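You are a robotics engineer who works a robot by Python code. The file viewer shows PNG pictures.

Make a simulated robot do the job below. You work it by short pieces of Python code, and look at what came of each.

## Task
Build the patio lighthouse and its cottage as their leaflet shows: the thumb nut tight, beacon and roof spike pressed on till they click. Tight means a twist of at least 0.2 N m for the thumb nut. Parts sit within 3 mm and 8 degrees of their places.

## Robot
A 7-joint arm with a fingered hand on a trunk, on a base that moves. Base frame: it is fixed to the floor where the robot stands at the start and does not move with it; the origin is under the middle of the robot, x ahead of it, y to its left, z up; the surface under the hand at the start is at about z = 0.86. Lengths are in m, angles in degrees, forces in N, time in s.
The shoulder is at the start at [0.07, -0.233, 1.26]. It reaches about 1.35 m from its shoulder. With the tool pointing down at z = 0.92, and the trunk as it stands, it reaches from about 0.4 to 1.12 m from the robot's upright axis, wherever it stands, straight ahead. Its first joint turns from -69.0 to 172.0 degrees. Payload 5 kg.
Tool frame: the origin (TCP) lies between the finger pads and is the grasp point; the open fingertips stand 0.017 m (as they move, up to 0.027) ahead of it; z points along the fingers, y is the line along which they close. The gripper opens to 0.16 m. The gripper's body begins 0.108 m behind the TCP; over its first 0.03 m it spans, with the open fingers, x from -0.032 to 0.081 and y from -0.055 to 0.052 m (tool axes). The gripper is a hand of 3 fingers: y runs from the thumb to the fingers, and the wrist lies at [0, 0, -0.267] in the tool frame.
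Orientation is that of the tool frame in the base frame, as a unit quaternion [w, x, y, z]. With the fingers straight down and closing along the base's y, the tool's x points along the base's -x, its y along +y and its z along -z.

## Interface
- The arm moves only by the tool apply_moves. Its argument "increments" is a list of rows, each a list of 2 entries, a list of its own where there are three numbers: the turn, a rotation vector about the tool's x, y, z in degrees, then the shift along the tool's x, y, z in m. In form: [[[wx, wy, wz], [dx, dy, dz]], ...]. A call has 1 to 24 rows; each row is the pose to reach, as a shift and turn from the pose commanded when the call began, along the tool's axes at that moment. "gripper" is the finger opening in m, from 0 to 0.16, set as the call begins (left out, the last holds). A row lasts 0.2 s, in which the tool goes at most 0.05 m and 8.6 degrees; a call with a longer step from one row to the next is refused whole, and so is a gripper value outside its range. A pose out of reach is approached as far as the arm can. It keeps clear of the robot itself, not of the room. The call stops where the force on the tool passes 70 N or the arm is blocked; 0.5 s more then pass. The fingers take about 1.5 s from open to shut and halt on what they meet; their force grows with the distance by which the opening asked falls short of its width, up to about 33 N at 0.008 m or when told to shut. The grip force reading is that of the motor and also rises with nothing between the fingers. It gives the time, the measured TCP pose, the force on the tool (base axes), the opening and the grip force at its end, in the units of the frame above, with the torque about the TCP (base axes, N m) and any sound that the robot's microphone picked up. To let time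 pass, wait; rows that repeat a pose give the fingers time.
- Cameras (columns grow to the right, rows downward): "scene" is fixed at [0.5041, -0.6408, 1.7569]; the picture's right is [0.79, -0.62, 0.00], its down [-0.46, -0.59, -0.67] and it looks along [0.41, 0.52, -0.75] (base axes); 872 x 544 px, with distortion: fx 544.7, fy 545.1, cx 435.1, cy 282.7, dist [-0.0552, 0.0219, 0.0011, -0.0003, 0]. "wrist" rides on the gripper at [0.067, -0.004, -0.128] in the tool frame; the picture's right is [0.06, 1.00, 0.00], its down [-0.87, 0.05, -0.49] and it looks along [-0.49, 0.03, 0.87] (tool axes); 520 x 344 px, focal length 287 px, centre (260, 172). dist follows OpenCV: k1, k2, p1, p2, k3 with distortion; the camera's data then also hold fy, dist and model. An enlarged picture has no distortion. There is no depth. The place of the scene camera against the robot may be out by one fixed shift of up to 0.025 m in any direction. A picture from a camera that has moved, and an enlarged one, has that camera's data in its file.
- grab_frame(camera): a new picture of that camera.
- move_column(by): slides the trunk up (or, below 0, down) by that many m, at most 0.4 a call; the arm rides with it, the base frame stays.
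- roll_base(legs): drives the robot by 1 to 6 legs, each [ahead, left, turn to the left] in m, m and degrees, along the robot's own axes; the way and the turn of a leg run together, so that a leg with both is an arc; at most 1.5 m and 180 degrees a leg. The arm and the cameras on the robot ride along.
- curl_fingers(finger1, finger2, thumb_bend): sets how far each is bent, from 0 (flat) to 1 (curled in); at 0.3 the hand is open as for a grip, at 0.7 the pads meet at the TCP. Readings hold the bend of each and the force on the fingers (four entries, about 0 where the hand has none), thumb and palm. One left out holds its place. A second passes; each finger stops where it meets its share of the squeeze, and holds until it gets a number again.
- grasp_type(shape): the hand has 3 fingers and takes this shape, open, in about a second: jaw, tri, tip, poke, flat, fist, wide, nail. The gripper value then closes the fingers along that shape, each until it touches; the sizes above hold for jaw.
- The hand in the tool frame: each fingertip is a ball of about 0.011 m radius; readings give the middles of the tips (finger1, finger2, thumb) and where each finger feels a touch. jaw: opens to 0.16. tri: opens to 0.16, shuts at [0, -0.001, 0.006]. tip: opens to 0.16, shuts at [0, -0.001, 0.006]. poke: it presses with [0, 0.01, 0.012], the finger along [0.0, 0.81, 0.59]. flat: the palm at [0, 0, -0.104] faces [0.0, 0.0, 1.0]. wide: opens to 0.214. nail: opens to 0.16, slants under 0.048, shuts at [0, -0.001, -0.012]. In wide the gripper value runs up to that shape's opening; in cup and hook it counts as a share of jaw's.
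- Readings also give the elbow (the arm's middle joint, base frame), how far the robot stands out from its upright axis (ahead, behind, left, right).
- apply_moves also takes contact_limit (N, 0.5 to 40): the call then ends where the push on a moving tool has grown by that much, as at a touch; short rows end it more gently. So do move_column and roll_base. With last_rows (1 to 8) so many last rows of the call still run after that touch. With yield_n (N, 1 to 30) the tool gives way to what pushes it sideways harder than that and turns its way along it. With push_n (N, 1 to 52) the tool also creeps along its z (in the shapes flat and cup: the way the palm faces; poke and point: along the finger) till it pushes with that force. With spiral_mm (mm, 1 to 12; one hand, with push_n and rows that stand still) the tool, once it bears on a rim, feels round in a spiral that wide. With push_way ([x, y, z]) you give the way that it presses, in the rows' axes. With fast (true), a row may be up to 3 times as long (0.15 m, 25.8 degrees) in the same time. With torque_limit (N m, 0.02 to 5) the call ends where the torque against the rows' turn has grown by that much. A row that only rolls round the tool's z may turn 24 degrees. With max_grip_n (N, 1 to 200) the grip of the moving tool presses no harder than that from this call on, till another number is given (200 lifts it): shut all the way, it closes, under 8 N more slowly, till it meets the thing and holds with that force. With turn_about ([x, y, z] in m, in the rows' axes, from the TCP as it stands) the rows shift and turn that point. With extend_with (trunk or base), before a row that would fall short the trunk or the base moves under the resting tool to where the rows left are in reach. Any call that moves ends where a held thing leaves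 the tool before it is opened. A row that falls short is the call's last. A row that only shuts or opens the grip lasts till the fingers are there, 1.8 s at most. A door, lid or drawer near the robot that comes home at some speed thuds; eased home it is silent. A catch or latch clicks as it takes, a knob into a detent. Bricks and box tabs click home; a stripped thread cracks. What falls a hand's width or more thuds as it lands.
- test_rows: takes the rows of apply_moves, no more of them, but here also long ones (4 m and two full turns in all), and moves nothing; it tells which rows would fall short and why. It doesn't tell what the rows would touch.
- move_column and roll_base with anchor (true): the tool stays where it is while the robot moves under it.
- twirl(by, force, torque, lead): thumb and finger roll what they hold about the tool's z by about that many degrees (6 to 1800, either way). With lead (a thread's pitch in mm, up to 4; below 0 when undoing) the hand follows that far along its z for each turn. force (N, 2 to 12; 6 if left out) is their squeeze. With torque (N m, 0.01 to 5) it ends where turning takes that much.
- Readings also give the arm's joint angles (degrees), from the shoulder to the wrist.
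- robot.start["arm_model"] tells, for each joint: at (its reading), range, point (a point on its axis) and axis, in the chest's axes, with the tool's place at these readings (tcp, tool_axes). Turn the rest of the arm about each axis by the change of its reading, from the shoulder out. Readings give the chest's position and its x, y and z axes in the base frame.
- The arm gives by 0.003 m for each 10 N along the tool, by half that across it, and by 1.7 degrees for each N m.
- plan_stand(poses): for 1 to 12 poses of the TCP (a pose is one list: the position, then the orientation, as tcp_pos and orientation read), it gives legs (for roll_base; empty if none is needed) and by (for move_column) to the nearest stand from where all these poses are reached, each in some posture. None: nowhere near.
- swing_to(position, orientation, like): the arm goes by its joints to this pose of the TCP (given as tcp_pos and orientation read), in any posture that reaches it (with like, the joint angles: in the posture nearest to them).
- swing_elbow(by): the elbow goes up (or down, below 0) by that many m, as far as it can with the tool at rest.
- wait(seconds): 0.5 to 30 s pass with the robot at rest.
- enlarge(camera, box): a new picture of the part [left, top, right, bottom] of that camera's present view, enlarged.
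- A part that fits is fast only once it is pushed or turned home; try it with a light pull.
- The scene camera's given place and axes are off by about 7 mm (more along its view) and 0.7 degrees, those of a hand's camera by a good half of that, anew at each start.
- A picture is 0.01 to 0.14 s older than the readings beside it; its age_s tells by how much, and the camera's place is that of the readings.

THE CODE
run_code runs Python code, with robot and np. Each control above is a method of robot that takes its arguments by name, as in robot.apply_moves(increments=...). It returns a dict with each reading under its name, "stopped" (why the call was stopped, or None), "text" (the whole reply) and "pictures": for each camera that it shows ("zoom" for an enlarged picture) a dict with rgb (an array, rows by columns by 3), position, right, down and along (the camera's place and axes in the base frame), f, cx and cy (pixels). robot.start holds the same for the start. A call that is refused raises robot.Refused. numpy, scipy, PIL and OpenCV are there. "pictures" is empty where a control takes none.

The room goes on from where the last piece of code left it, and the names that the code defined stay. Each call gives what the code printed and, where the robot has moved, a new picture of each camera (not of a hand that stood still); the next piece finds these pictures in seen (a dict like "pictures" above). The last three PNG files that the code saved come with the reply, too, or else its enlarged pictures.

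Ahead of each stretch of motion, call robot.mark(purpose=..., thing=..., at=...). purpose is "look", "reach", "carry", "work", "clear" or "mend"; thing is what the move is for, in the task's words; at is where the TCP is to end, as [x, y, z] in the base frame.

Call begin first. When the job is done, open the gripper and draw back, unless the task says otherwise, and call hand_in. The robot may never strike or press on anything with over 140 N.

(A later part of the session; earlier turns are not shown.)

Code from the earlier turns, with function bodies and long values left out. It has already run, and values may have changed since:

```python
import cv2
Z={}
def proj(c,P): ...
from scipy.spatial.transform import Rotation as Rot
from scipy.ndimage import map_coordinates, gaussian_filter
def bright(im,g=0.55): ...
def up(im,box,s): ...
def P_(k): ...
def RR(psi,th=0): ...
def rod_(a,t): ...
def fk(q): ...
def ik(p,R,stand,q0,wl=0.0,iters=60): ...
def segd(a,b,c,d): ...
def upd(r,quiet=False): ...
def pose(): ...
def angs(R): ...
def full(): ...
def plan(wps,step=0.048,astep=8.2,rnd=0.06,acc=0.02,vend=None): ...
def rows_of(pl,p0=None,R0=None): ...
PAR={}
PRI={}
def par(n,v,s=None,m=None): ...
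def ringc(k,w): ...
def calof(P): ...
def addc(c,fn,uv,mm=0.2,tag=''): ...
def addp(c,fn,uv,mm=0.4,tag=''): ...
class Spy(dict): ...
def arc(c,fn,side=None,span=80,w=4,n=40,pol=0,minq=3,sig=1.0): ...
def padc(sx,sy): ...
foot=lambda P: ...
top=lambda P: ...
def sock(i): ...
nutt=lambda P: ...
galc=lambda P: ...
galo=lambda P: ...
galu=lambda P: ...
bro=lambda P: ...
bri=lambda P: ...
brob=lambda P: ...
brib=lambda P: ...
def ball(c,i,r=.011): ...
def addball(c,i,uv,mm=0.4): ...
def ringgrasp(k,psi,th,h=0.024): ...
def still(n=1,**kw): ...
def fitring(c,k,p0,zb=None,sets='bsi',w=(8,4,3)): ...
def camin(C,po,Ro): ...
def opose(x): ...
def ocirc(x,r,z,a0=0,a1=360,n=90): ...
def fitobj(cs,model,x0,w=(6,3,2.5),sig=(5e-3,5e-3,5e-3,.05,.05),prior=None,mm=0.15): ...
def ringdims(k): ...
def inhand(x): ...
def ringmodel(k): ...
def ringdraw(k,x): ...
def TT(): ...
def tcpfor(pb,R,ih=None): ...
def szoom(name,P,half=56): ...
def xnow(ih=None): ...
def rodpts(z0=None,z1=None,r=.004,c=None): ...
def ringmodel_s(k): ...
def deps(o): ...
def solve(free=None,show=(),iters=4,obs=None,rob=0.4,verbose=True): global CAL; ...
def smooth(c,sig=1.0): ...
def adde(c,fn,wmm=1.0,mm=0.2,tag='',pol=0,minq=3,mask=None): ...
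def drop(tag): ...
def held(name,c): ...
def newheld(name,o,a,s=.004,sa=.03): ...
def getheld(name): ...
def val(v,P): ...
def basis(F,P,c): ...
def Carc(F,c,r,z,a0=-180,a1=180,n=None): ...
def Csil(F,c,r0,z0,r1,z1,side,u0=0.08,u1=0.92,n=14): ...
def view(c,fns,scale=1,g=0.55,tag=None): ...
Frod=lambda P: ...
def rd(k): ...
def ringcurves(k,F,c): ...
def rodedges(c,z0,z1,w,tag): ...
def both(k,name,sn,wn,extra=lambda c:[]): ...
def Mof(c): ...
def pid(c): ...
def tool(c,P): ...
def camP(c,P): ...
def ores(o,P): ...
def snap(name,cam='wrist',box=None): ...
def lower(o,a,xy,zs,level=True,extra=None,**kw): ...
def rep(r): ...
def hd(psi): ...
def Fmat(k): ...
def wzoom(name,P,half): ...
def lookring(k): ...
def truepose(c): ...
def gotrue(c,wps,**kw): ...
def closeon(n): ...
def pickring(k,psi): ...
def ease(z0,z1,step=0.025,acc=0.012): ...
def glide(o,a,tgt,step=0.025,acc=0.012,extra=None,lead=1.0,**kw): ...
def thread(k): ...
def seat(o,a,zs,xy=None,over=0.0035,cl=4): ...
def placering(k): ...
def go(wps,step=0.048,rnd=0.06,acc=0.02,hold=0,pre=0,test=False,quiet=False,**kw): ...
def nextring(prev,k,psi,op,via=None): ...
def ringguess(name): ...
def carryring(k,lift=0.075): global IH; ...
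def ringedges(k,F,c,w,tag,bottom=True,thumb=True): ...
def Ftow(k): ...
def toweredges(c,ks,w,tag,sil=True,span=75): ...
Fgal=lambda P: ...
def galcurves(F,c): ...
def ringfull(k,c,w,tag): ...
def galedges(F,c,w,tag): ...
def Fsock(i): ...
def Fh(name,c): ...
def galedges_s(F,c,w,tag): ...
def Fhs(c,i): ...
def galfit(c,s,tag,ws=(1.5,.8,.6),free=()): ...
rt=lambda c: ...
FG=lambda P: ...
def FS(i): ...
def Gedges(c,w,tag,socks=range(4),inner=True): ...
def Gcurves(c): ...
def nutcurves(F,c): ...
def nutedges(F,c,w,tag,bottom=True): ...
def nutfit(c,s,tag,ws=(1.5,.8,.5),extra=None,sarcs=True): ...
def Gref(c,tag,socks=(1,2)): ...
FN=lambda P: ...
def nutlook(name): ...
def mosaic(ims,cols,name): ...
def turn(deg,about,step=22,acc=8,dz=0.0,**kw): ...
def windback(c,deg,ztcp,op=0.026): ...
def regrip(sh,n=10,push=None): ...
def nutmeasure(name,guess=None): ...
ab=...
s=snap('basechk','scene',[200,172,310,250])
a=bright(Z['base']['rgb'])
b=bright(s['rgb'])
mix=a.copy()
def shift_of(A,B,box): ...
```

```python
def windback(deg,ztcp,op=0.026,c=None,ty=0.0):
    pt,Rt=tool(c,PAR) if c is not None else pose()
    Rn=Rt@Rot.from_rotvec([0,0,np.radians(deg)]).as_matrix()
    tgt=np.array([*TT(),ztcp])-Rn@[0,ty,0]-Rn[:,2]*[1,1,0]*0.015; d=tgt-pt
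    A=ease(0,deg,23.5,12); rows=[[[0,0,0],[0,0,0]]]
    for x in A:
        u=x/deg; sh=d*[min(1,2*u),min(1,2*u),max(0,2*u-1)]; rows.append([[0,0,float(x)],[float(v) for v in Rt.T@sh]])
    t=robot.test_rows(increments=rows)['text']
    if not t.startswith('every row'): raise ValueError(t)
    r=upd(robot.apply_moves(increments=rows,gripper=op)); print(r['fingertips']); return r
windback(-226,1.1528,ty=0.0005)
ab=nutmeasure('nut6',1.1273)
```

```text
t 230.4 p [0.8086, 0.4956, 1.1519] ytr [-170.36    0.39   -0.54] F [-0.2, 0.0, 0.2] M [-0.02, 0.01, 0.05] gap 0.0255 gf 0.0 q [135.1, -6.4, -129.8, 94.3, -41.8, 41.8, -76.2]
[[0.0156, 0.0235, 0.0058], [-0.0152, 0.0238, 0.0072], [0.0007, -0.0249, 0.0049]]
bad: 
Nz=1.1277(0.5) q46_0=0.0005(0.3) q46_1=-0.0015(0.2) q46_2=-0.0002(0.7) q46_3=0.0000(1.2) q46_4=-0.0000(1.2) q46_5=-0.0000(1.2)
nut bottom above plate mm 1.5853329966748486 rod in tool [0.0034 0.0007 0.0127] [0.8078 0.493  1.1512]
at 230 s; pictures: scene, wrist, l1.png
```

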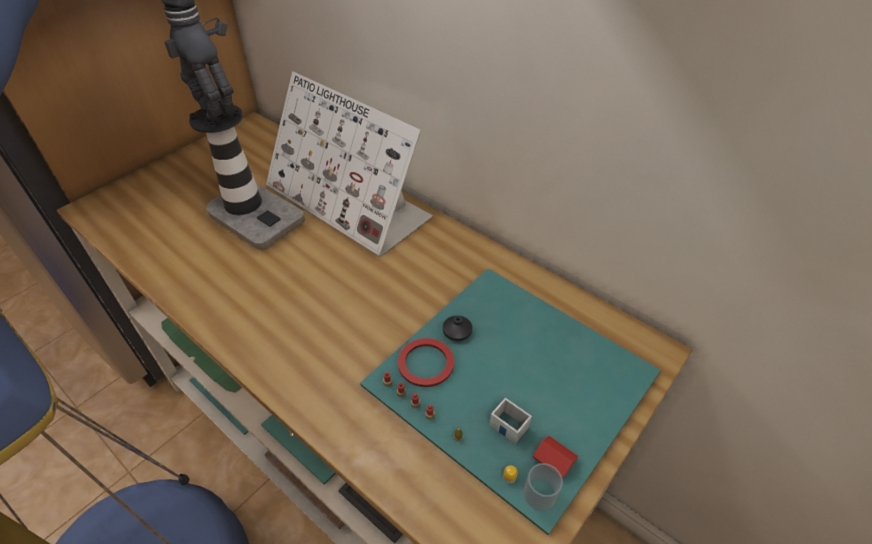

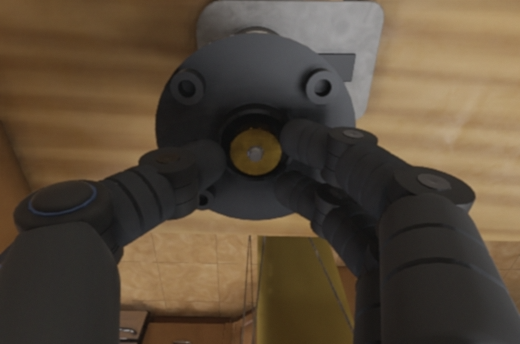

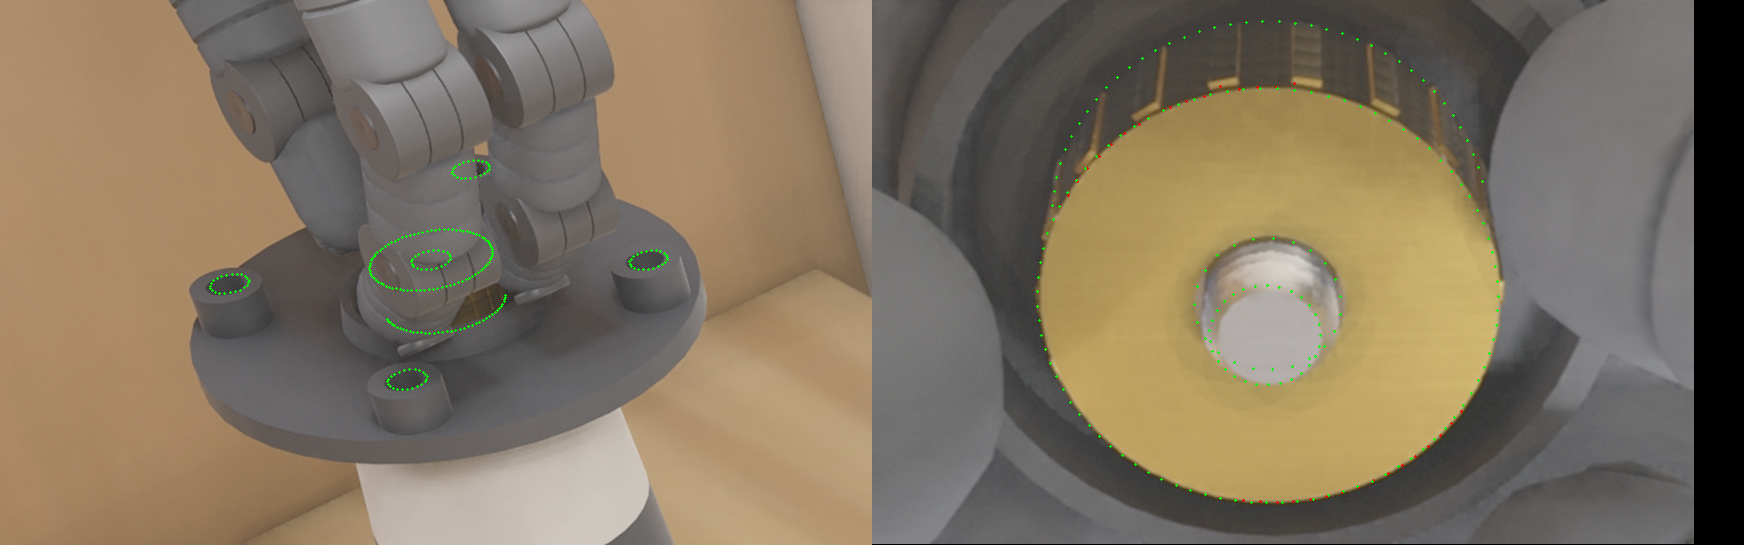

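```python
upd(robot.apply_moves(increments=[[[0,0,0],[0.0017,0.0001,-0.0008]],[[0,0,0],[0.0034,0.0002,-0.0013]]]))
ab=nutmeasure('nut7',1.1274)
r=regrip([0,0,0],n=12)
ab=nutmeasure('nut8',1.1274)
```

```text
t 231.3 p [0.8116, 0.4946, 1.1529] ytr [-170.36    0.51   -0.53] F [0.8, 0.1, 0.2] M [0.02, 0.06, 0.0] gap 0.0255 gf 0.0 q [135.0, -6.4, -130.1, 93.9, -41.7, 42.1, -76.5]
bad: 
Nz=1.1274(0.5) q47_0=0.0010(0.4) q47_1=-0.0004(0.1) q47_2=-0.0008(0.7) q47_3=0.0000(1.2) q47_4=-0.0000(1.2) q47_5=0.0000(1.2)
nut bottom above plate mm 1.2768725654384028 rod in tool [-0.0005  0.0001  0.0138] [0.8118 0.4931 1.1519]
t 233.7 p [0.8128, 0.4949, 1.1529] ytr [-170.36    0.51   -0.53] F [0.0, -2.7, 3.4] M [0.0, 0.03, 0.02] gap 0.005 gf 12.1 q [135.1, -6.4, -130.1, 93.8, -41.8, 42.3, -76.6]
   | mean force: [0.13, -0.9, 1.85]
   | touch: [[0.0085, 0.0072, 0.0182], [-0.0095, 0.0089, 0.0183], [0.0015, -0.012, 0.0151]]
[[0.0145, 0.0099, 0.0062], [-0.0151, 0.0127, 0.007], [0.0005, -0.0112, 0.0029]] [4.4, 5.9, 0.1, 0.0, 7.4, 0.0]
bad: 
Nz=1.1258(0.6) q48_0=-0.0016(0.4) q48_1=-0.0001(0.2) q48_2=0.0012(0.8) q48_3=-0.0000(1.2) q48_4=0.0000(1.2) q48_5=-0.0000(1.2)
nut bottom above plate mm -0.26800091093082123 rod in tool [0.0016 0.0012 0.0179] [0.8096 0.494  1.1545]
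at 234 s; pictures: scene, wrist, l1.png
```

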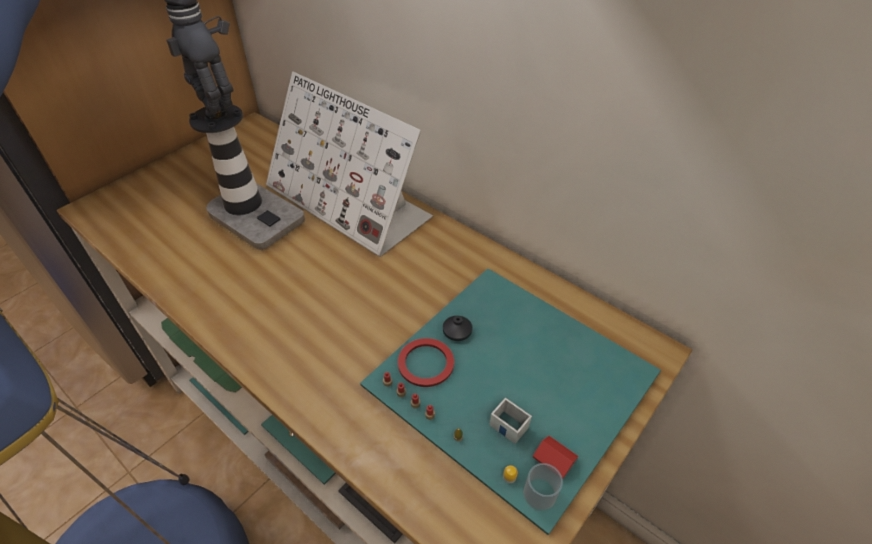

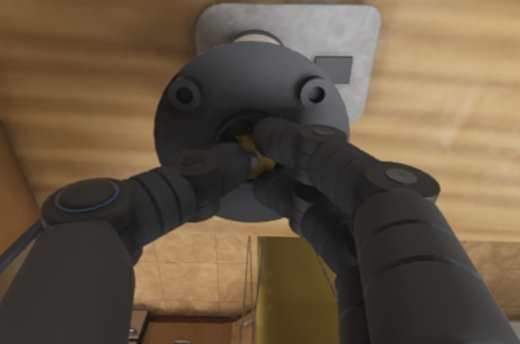

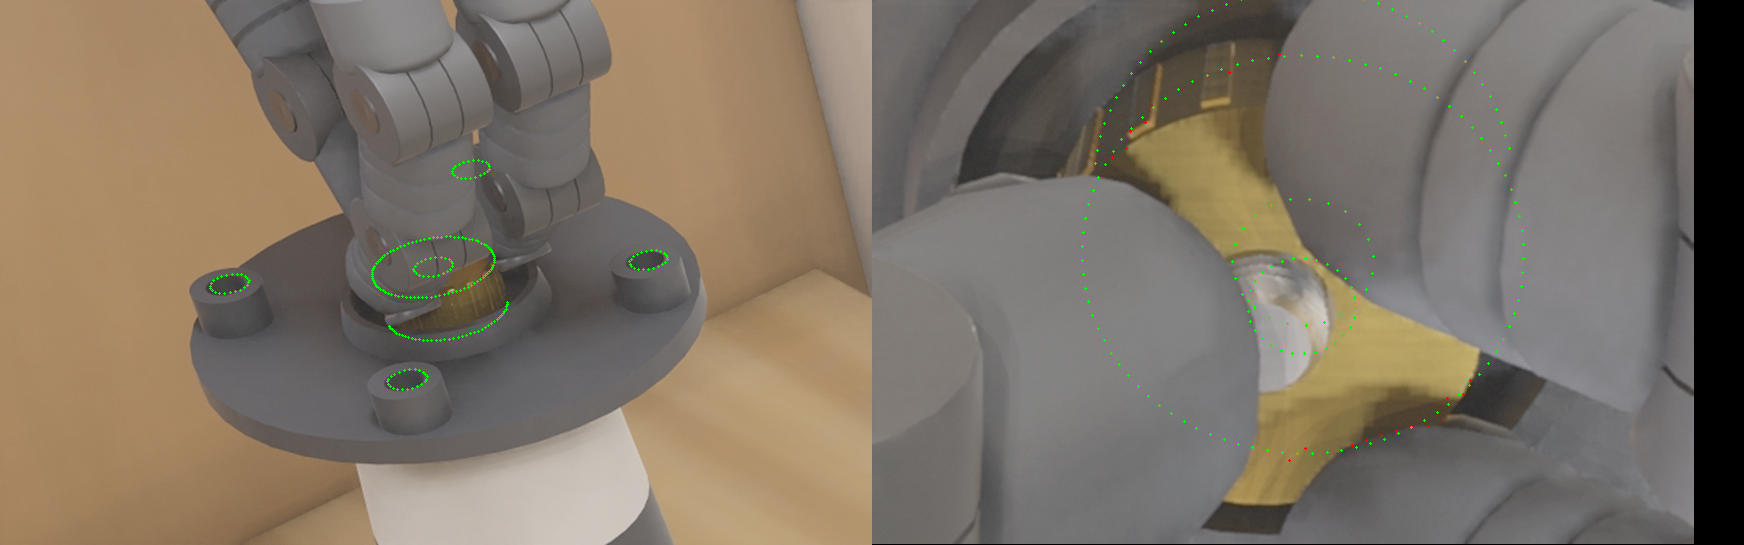

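```python
turn(185,[-0.001,-0.0003,0.016],step=16,dz=0.0006,push_n=3,torque_limit=0.1)
c,s,z=nutlook('nut9'); par('Nz',1.1268,.002)
mosaic([view(s,nutcurves(FN,s)+[Carc(FS(i),s,'sockr',0,n=24) for i in range(4)]),view(z,[],scale=1.58)],2,'l1.png')
```

```text
t 237.1 p [0.8108, 0.4951, 1.1539] ytr [ 4.93 -0.37  0.56] F [-0.2, -0.6, 3.5] M [-0.09, 0.01, 0.02] gap 0.0038 gf 12.3 q [115.2, 1.7, -101.9, 88.9, -79.9, 25.5, 92.7]
   | touch: [[0.0092, 0.007, 0.0186], [-0.0089, 0.0085, 0.0177], [0.0025, -0.0121, 0.016]]
[[0.0149, 0.0092, 0.0056], [-0.0143, 0.0114, 0.0065], [0.0005, -0.0112, 0.0029]] [5.5, 5.3, 0.0, 0.0, 11.8, 0.0]
at 237 s; pictures: scene, wrist, l1.png
```

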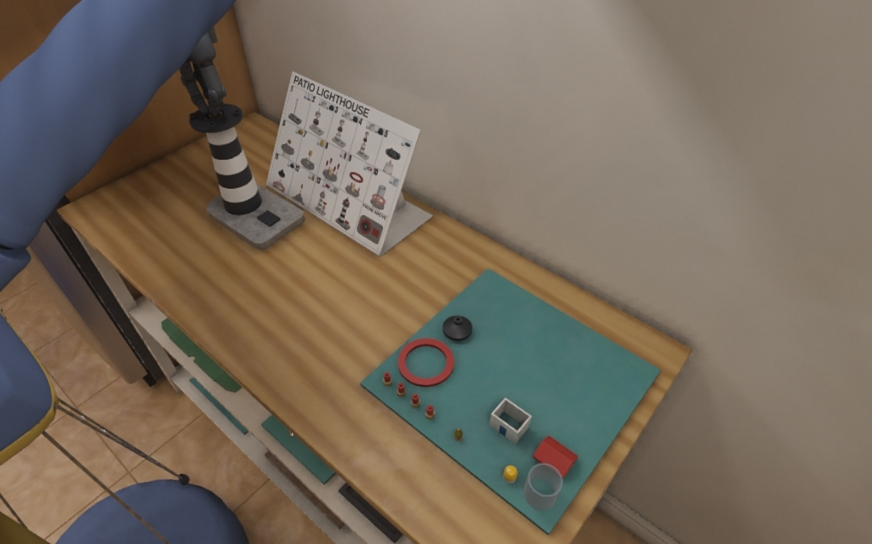

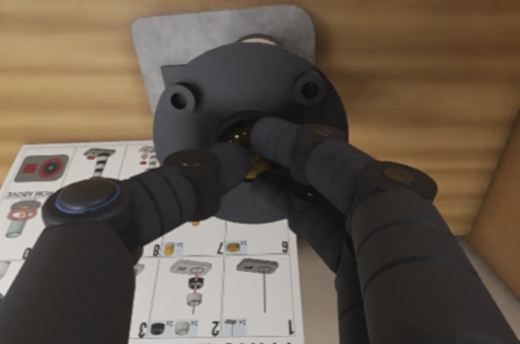

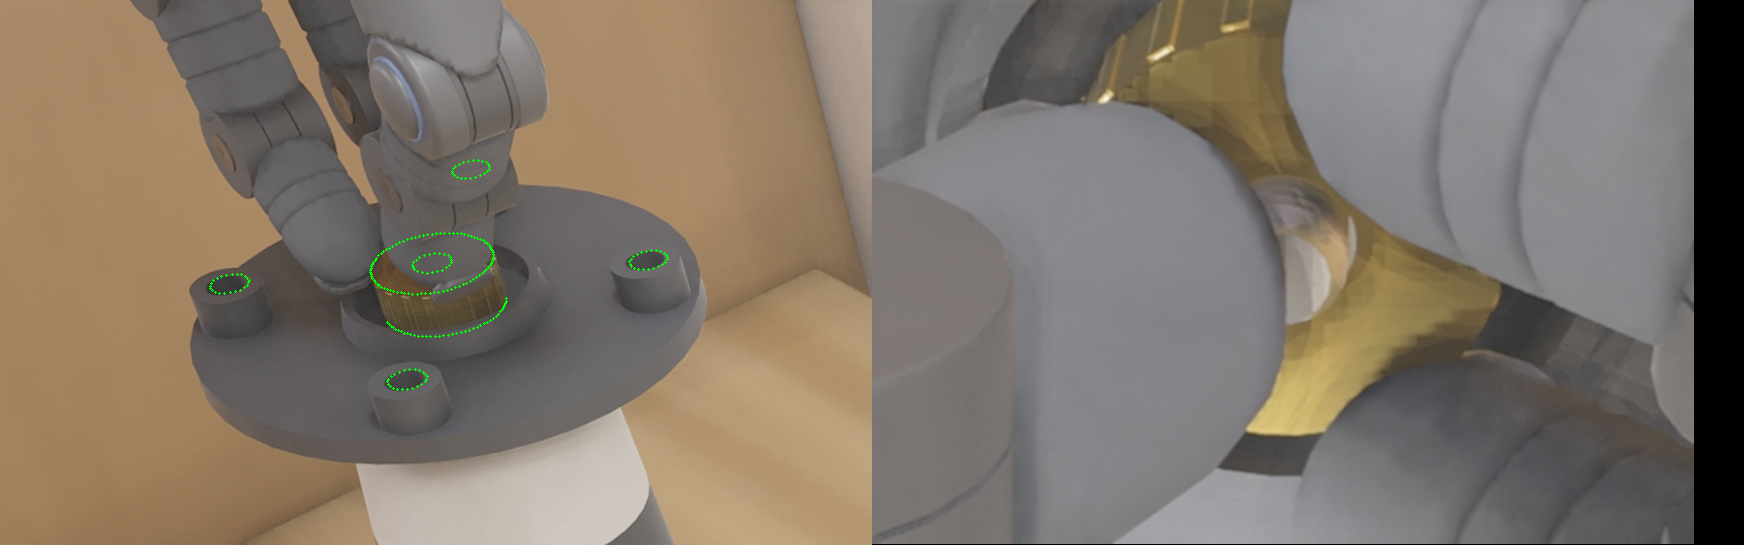

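```python
drop('Nm'); drop('Ntop'); par('Nx',0,.0002); par('Ny',0,.0002)
windback(-195,1.1528,ty=-0.0012)
ab=nutmeasure('nut10',1.1268)
```

```text
t 240.5 p [0.8112, 0.4924, 1.1519] ytr [-160.19    0.34   -0.64] F [0.4, -0.5, 1.5] M [-0.03, 0.01, -0.01] gap 0.0268 gf 0.2 q [134.8, -6.0, -129.4, 94.2, -43.0, 41.6, -87.2]
[[0.0153, 0.0243, 0.0056], [-0.0148, 0.0229, 0.0058], [0.0007, -0.0256, 0.0054]]
bad: 
Nz=1.1267(0.5) q50_0=0.0005(0.3) q50_1=-0.0008(0.2) q50_2=-0.0004(0.7) q50_3=0.0000(1.2) q50_4=-0.0000(1.2) q50_5=-0.0000(1.2)
nut bottom above plate mm 0.6257017649642371 rod in tool [ 0.0012 -0.0024  0.0139] [0.8109 0.4904 1.1515]
at 240 s; pictures: scene, wrist, l1.png
```

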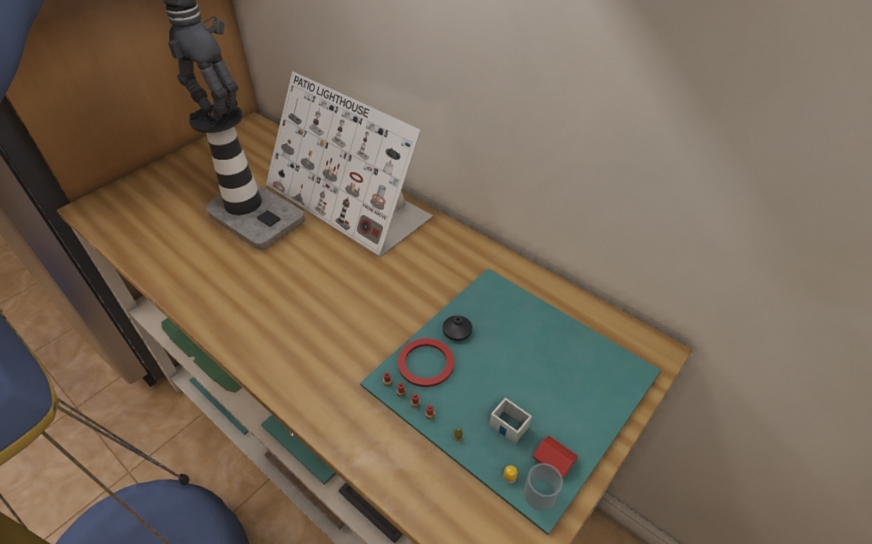

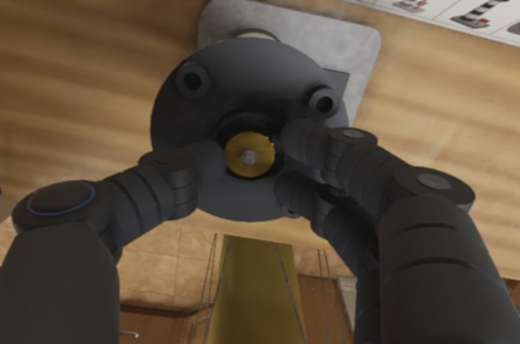

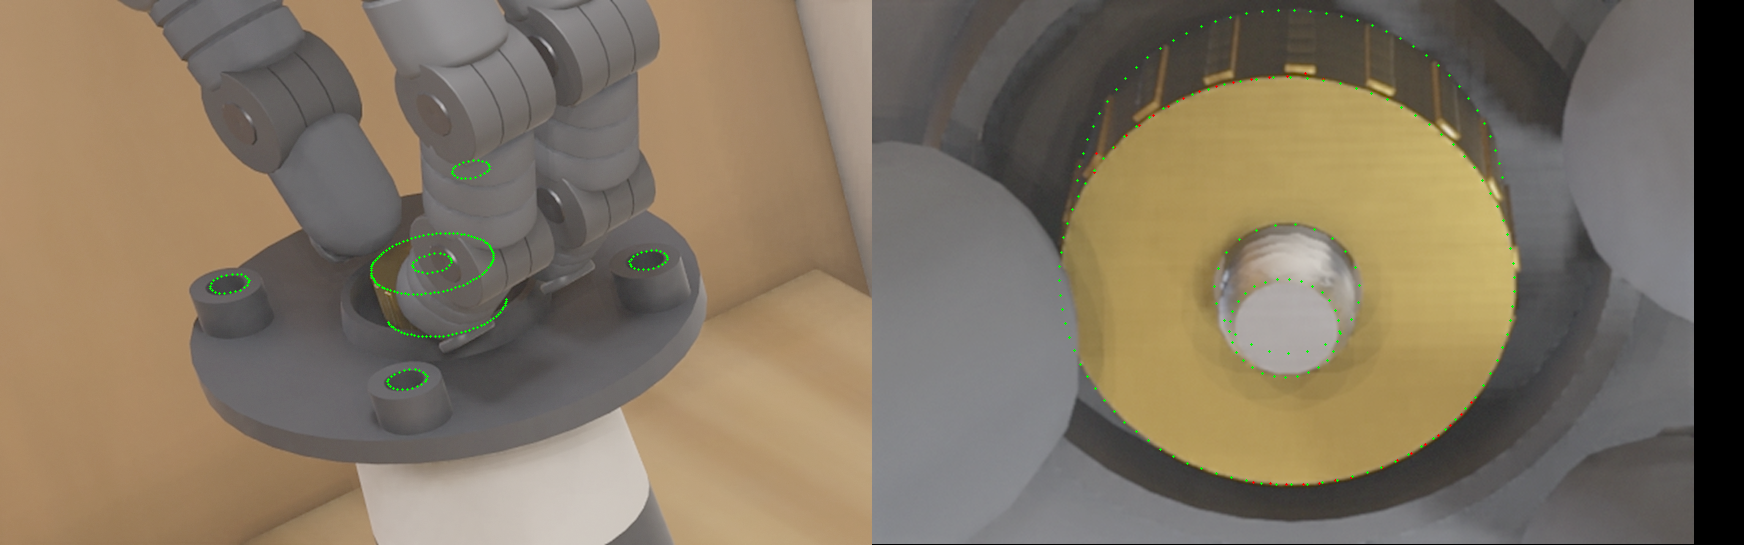

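```python
r=regrip([0.0009,-0.0009,-0.0003],n=20)
turn(200,[-0.0003,-0.0015,0.016],step=10,acc=6,dz=0.0006,push_n=5,torque_limit=0.1)
c,s,z=nutlook('nut11'); par('Nz',1.1262,.002)
mosaic([view(s,nutcurves(FN,s)+[Carc(FS(i),s,'sockr',0,n=24) for i in range(4)]),view(z,[],scale=1.58)],2,'l1.png')
```

```text
t 242.3 p [0.8112, 0.4932, 1.1544] ytr [-160.55    0.34   -0.64] F [0.0, -1.5, 1.5] M [0.06, -0.01, 0.0] gap 0.0076 gf 8.7 q [134.7, -6.1, -129.3, 94.0, -43.1, 41.7, -87.0]
   | mean force: [0.24, -0.53, 1.3]
   | touch: [[0.0101, 0.0082, 0.0159], [-0.0091, 0.008, 0.0188], [0.0005, -0.0145, 0.013]]
[[0.0144, 0.0106, 0.0059], [-0.0148, 0.0111, 0.0064], [0.0001, -0.016, 0.0035]] [3.0, 3.0, 0.1, 0.0, 3.9, 0.1]
t 247.0 p [0.8117, 0.4954, 1.1518] ytr [ 0.   -0.23  0.46] F [2.2, -0.1, 5.1] M [-0.05, 0.0, 0.02] gap 0.0055 gf 20.2 q [113.8, 1.8, -100.1, 88.4, -82.0, 24.1, 96.9]
   | touch: [[0.0086, 0.007, 0.018], [-0.0087, 0.0065, 0.018], [-0.0015, -0.0138, 0.0167]]
[[0.0151, 0.0089, 0.0059], [-0.0151, 0.0089, 0.0055], [-0.0002, -0.0131, 0.0032]] [11.4, 8.8, 0.1, 0.0, 19.1, 0.1]
at 247 s; pictures: scene, wrist, l1.png
```

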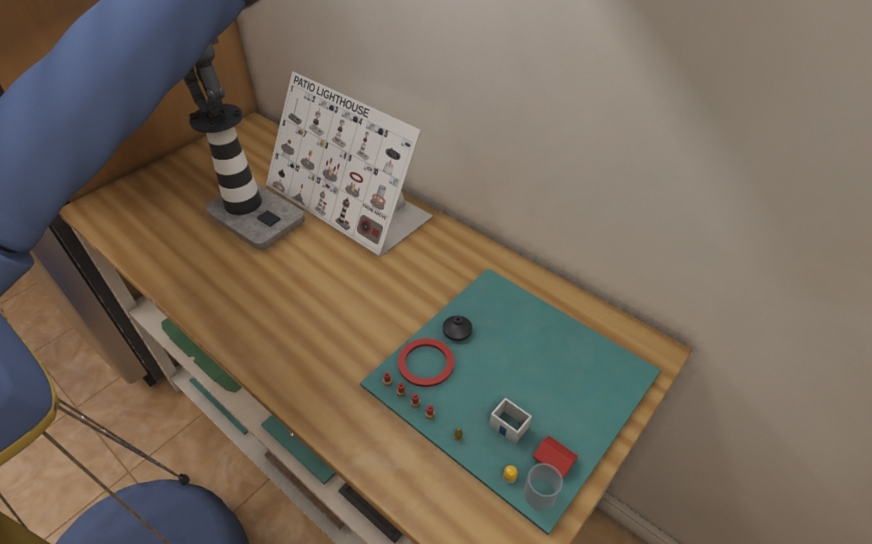

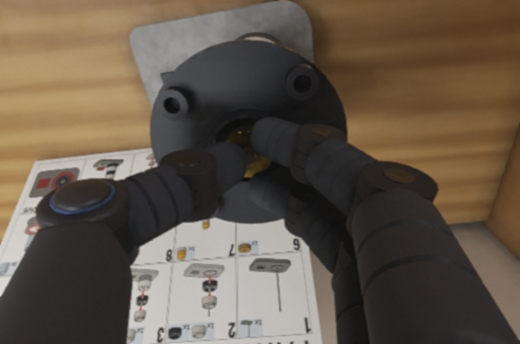

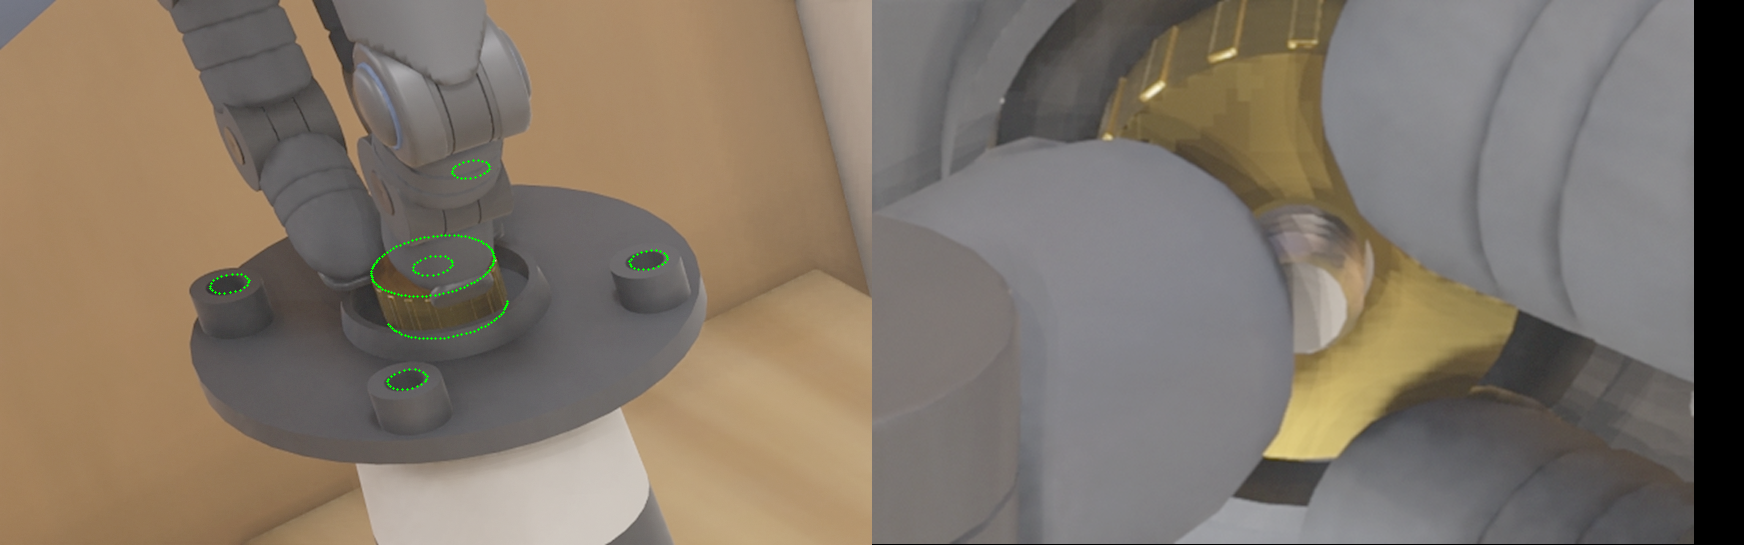

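```python
turn(62,[0.0003,-0.0015,0.016],step=5,acc=4,dz=0.0002,push_n=5,torque_limit=0.25)
c,s,z=nutlook('nut12')
mosaic([view(s,nutcurves(FN,s)+[Carc(FS(i),s,'sockr',0,n=24) for i in range(4)]),view(z,[],scale=1.58)],2,'l1.png')
```

```text
t 250.2 p [0.8138, 0.495, 1.152] ytr [-61.91   0.28   0.24] F [4.7, -1.5, 3.9] M [0.03, -0.06, 0.06] gap 0.0055 gf 20.2 q [111.8, 2.2, -97.3, 88.0, -84.8, 21.8, 158.1]
   | touch: [[0.0084, 0.0067, 0.018], [-0.0089, 0.007, 0.018], [-0.0015, -0.0132, 0.0149]]
[[0.0151, 0.0089, 0.0059], [-0.0151, 0.0089, 0.0055], [-0.0002, -0.0131, 0.0032]] [12.9, 9.7, 0.0, 0.0, 16.5, 0.0]
at 250 s; pictures: scene, wrist, l1.png
```

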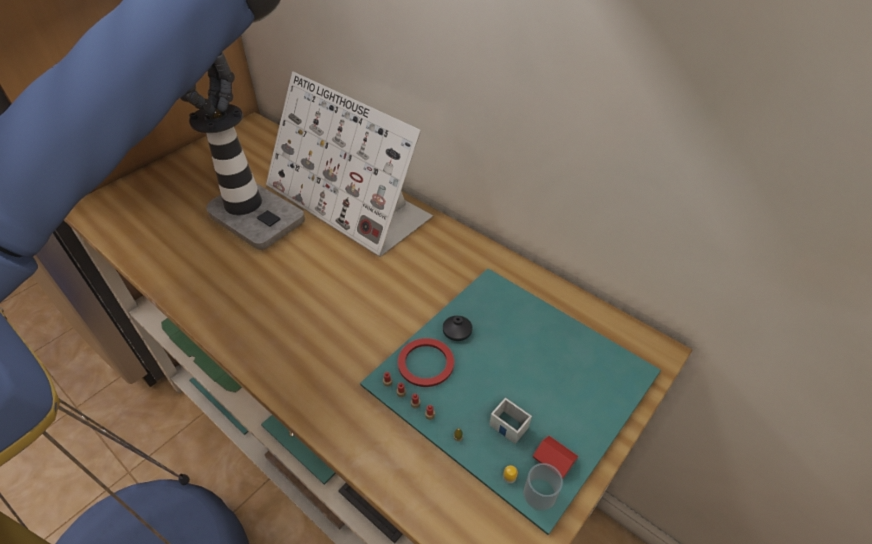

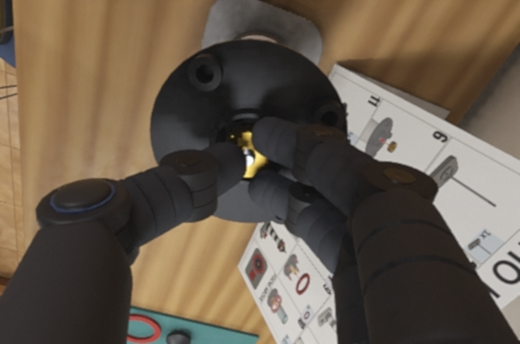

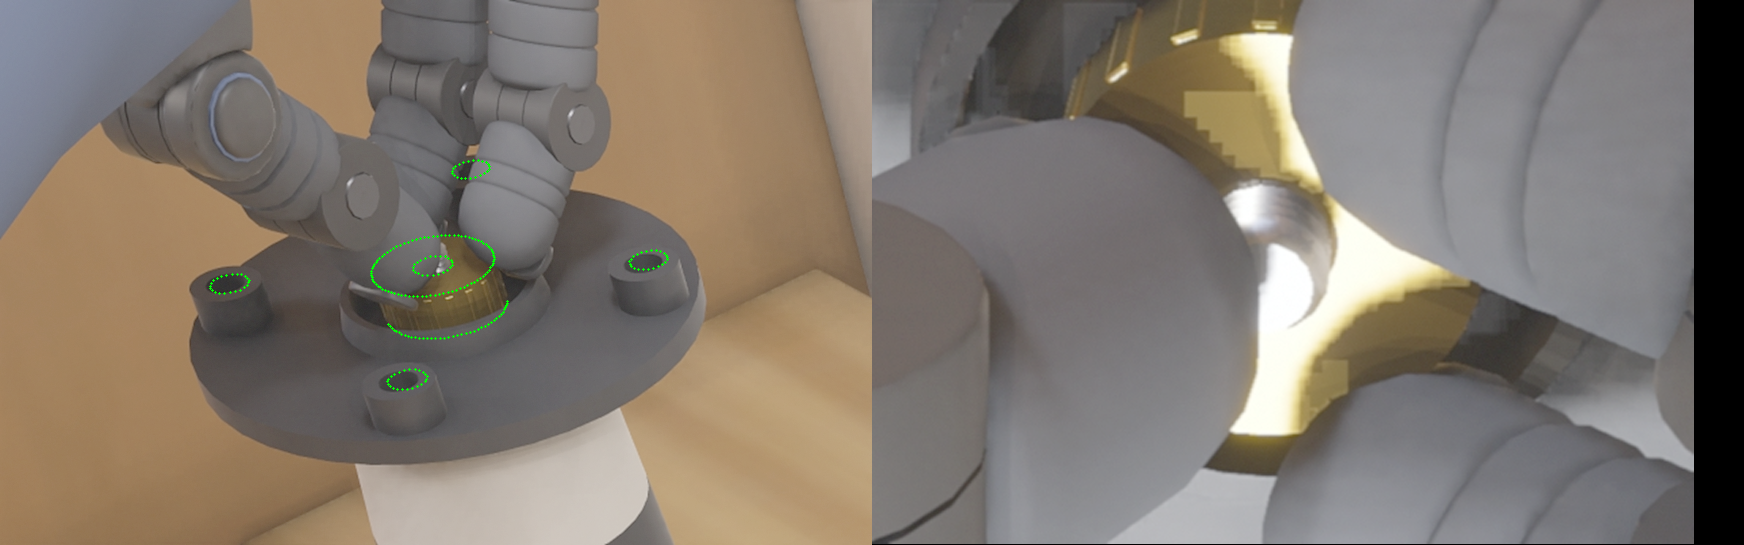

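```python
windback(-200,1.1525,ty=-0.0014)
ab=nutmeasure('nut13',1.1259)
```

```text
t 254.5 p [0.8086, 0.4911, 1.151] ytr [137.91  -0.21  -0.53] F [0.9, 0.4, -0.5] M [0.06, -0.01, 0.0] gap 0.0277 gf 0.0 q [134.8, -5.8, -129.2, 94.7, -42.8, 41.3, -24.9]
[[0.0144, 0.0243, 0.0056], [-0.014, 0.0242, 0.0078], [-0.0004, -0.0249, 0.0041]]
bad: 
Nz=1.1264(0.5) q53_0=0.0003(0.3) q53_1=-0.0010(0.3) q53_2=-0.0005(0.7) q53_3=-0.0000(1.2) q53_4=-0.0000(1.2) q53_5=-0.0000(1.2)
nut bottom above plate mm 0.3255903194803178 rod in tool [ 0.0008 -0.0043  0.013 ] [0.8078 0.4903 1.1502]
at 255 s; pictures: scene, wrist, l1.png
```

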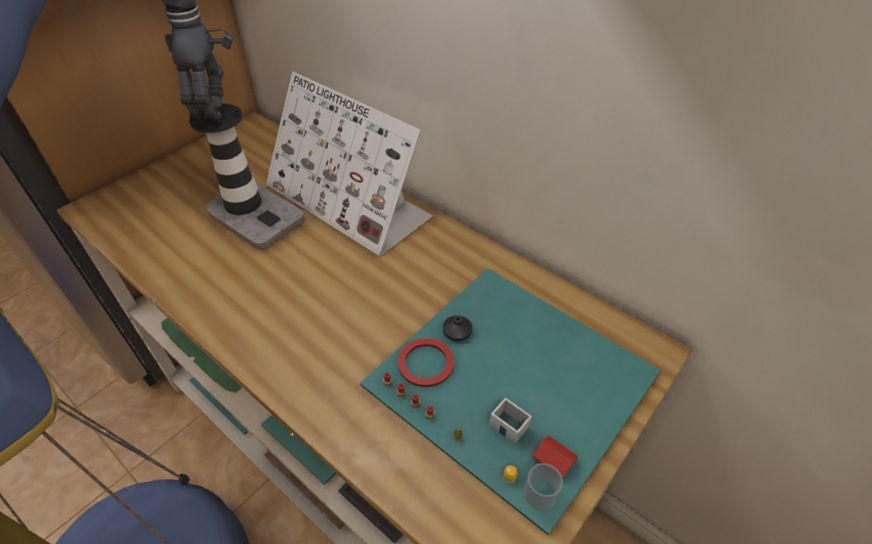

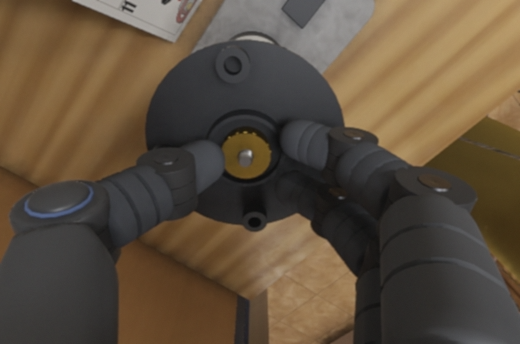

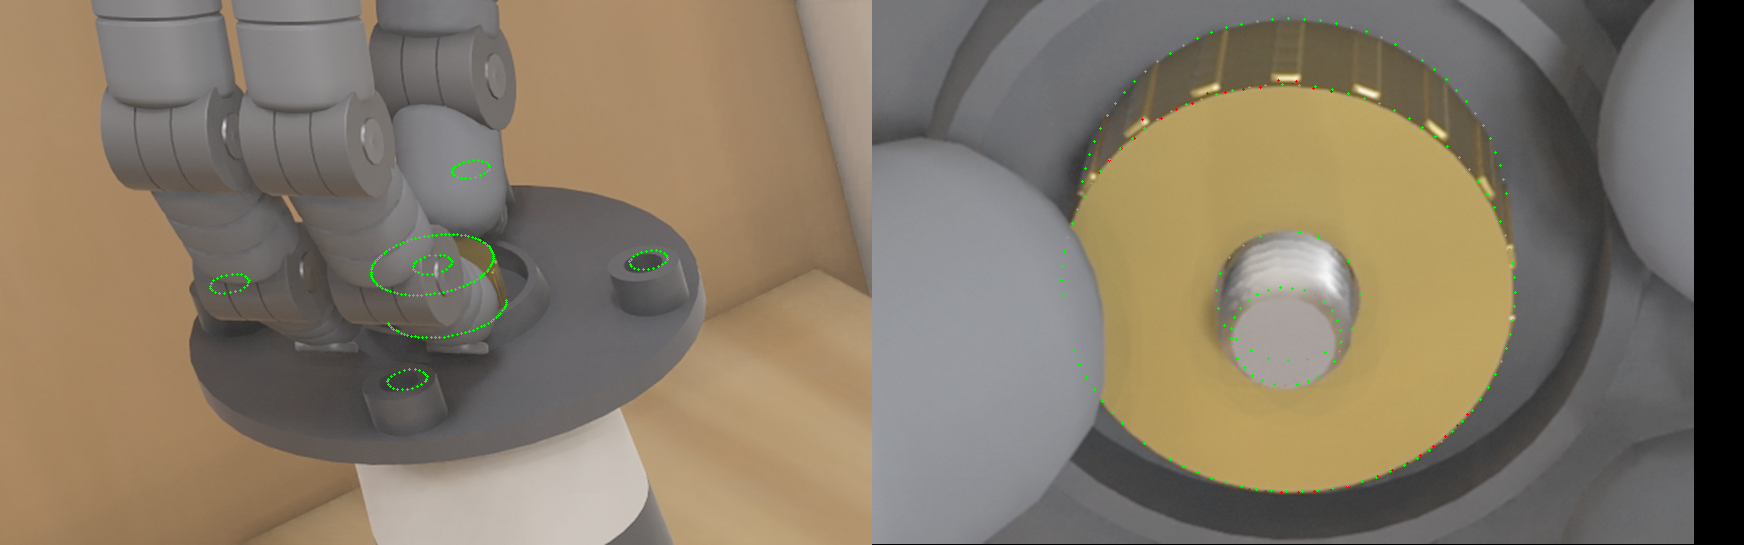

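```python
upd(robot.apply_moves(increments=[[[0,0,0],[0.0004,-0.0015,-0.0008]],[[0,0,0],[0.0007,-0.003,-0.0013]]]))
r=regrip([0,0,0],n=25)
c,s,z=nutlook('nut14')
turn(130,[0.0,-0.0014,0.016],step=6,acc=4,dz=0.0003,push_n=6,torque_limit=0.25)
c2,s2,z2=nutlook('nut15')
mosaic([view(z,[],scale=1.58),view(z2,[],scale=1.58),view(s2,[Carc(FS(i),s,'sockr',0,n=24) for i in range(4)])],2,'l1.png')
```

```text
t 255.4 p [0.8096, 0.494, 1.1525] ytr [137.65  -0.25  -0.64] F [-0.9, -0.1, -0.3] M [-0.02, -0.03, 0.02] gap 0.0277 gf 0.0 q [134.7, -6.0, -129.3, 94.1, -42.9, 41.6, -25.0]
t 258.1 p [0.809, 0.4925, 1.1524] ytr [137.8   -0.22  -0.9 ] F [-3.9, -3.7, 2.1] M [-0.01, -0.01, 0.06] gap 0.0057 gf 15.1 q [134.7, -6.0, -129.3, 94.0, -43.0, 41.9, -25.1]
   | mean force: [-1.77, -1.3, 1.37]
   | touch: [[0.0093, 0.0085, 0.0187], [-0.0089, 0.007, 0.0164], [0.0015, -0.0125, 0.0148]]
[[0.0151, 0.0103, 0.0064], [-0.0155, 0.0085, 0.0064], [0.0006, -0.0137, 0.004]] [5.4, 7.5, 0.1, 0.0, 7.3, 0.0]
t 263.2 p [0.8102, 0.4953, 1.1513] ytr [42.35 -0.72 -0.03] F [-1.2, -0.4, 0.8] M [0.01, -0.05, 0.02] gap 0.0059 gf 24.9 q [123.3, -0.4, -113.1, 90.9, -66.6, 33.3, 59.8]
   | touch: [[0.0091, 0.0075, 0.0177], [-0.0098, 0.0058, 0.0172], [0.0004, -0.0153, 0.0159]]
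   | stopped in row 18: the torque grew by the amount asked; the commanded pose is now the measured one
[[0.0144, 0.0093, 0.0069], [-0.0155, 0.0085, 0.0064], [-0.0002, -0.0151, 0.0029]] [11.7, 15.8, 0.0, 0.1, 20.6, 0.1]
at 263 s; pictures: scene, wrist, l1.png
```

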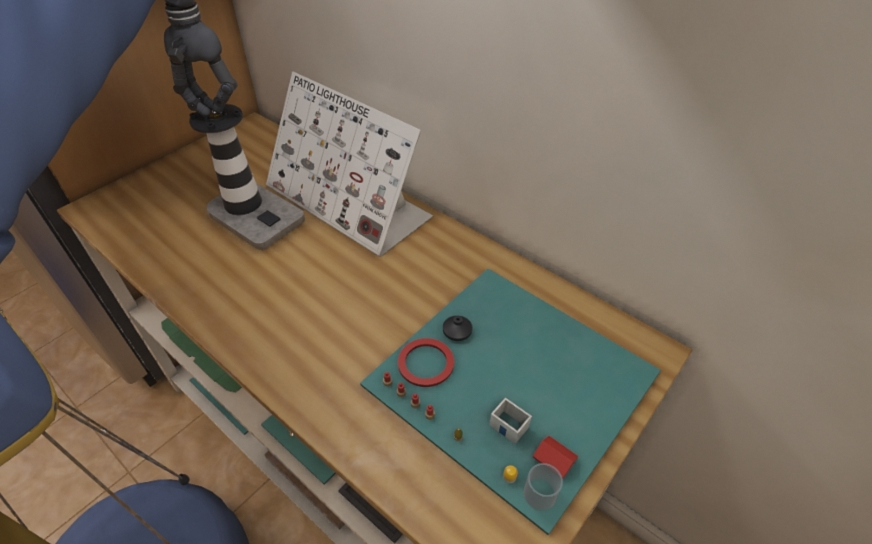

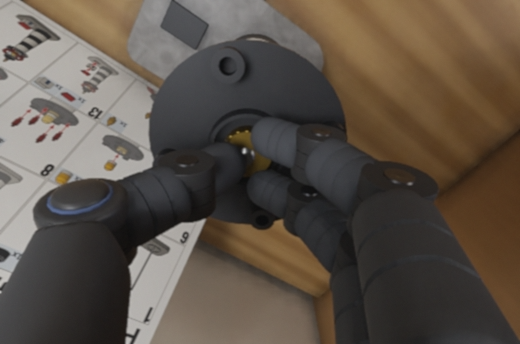

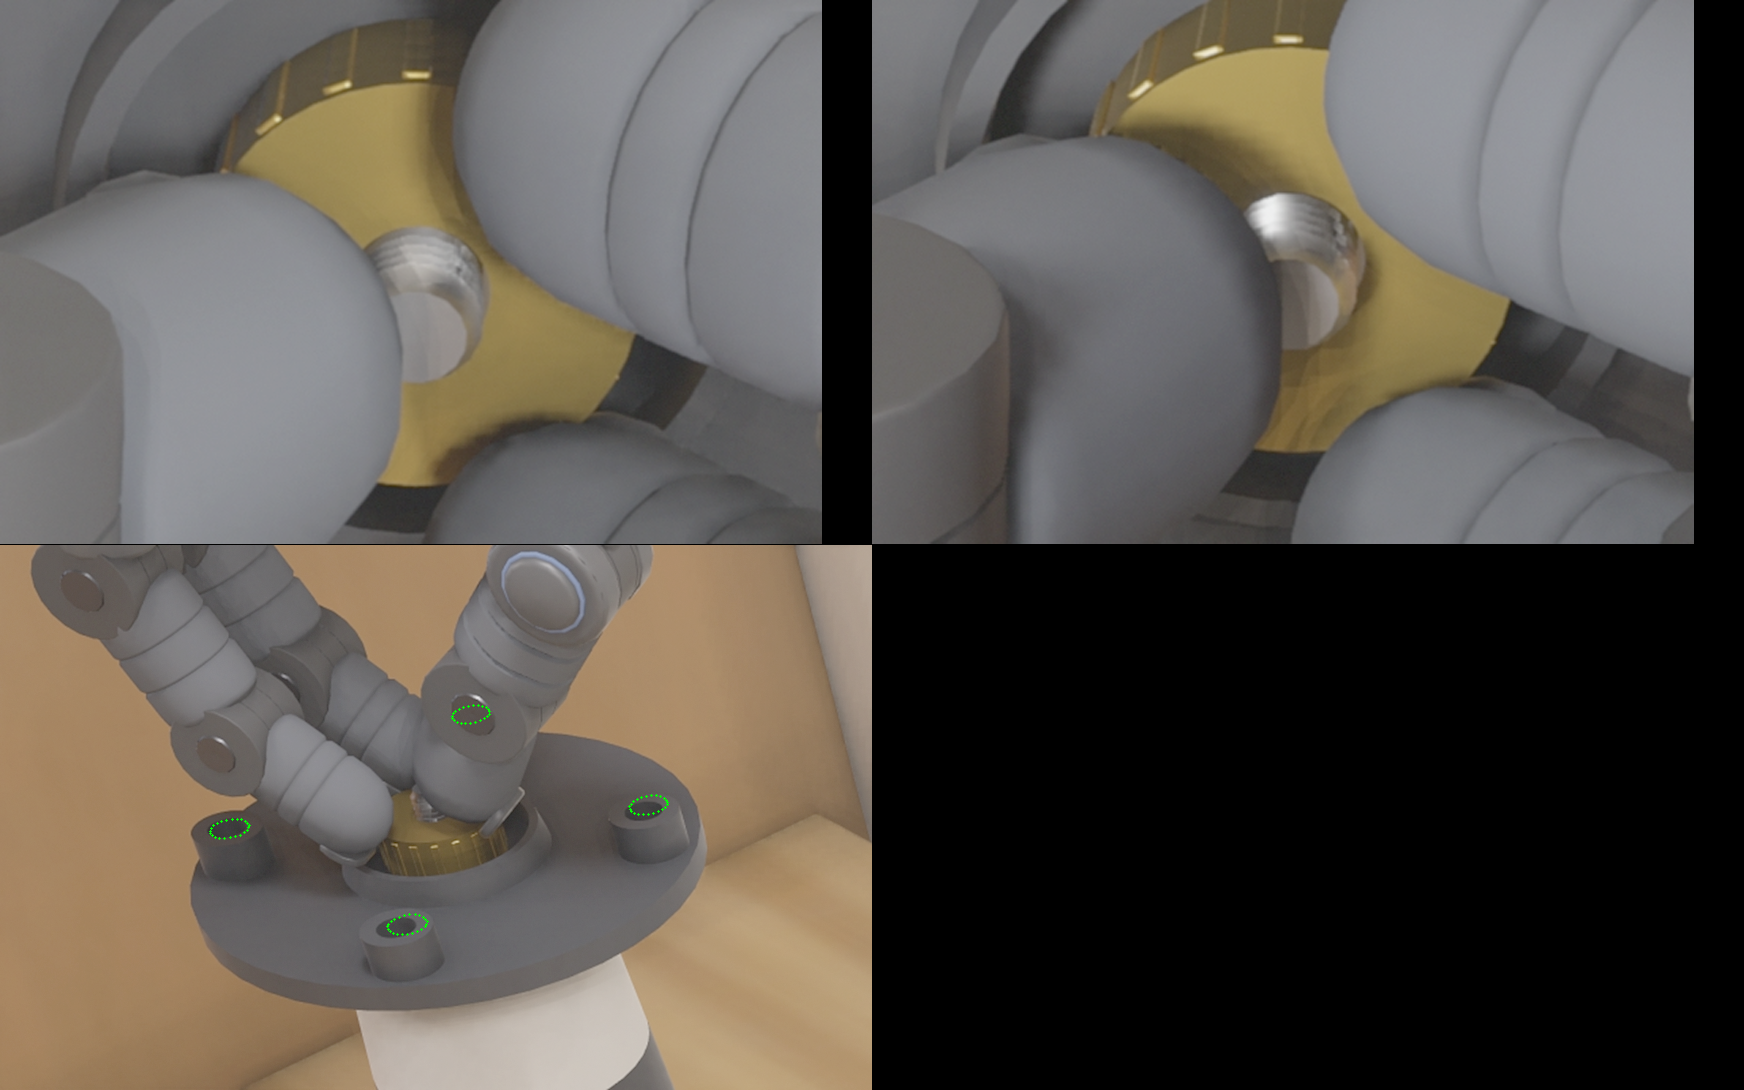

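```python
s=snap('basechk','scene',[200,172,310,250]); a=bright(Z['base']['rgb']); b=bright(s['rgb'])
for n,box in dict(pad=(440,255,630,395),right=(720,250,810,380),front=(420,460,560,520)).items(): print(n,shift_of(a,b,box))
rows=[[[0,0,x],[0,0,0.0003]] for x in (1,2,3,4,4,4,4)]
r=upd(robot.apply_moves(increments=rows,turn_about=[0,-0.0014,0.016],torque_limit=0.4)); print(r['finger forces'])
c2,s2,z2=nutlook('nut16')
s=snap('basechk','scene',[200,172,310,250]); b=bright(s['rgb'])
for n,box in dict(pad=(440,255,630,395),right=(720,250,810,380),front=(420,460,560,520)).items(): print(n,shift_of(a,b,box))
mosaic([view(z2,[],scale=1.58),view(s2,[Carc(FS(i),s2,'sockr',0,n=24) for i in range(4)])],2,'l1.png')
```

```text
pad (np.float64(-0.06), np.float64(0.06))
right (np.float64(-0.19), np.float64(-0.19))
front (np.float64(-0.44), np.float64(0.06))
t 265.5 p [0.81, 0.4954, 1.1514] ytr [39.15 -0.55  0.17] F [-2.9, -0.6, 2.6] M [0.0, 0.01, 0.28] gap 0.0055 gf 25.3 q [122.9, -0.3, -112.6, 90.9, -67.2, 32.7, 62.9]
   | mean force: [-2.59, 0.03, 2.46]
   | touch: [[0.009, 0.0056, 0.0184], [-0.0093, 0.0063, 0.0164], [0.0012, -0.0153, 0.0149]]
[19.4, 14.8, 0.0, 0.0, 20.4, 0.1]
pad (np.float64(-0.06), np.float64(0.06))
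right (np.float64(-0.19), np.float64(-0.19))
front (np.float64(-0.44), np.float64(0.06))
at 266 s; pictures: scene, wrist, l1.png
```

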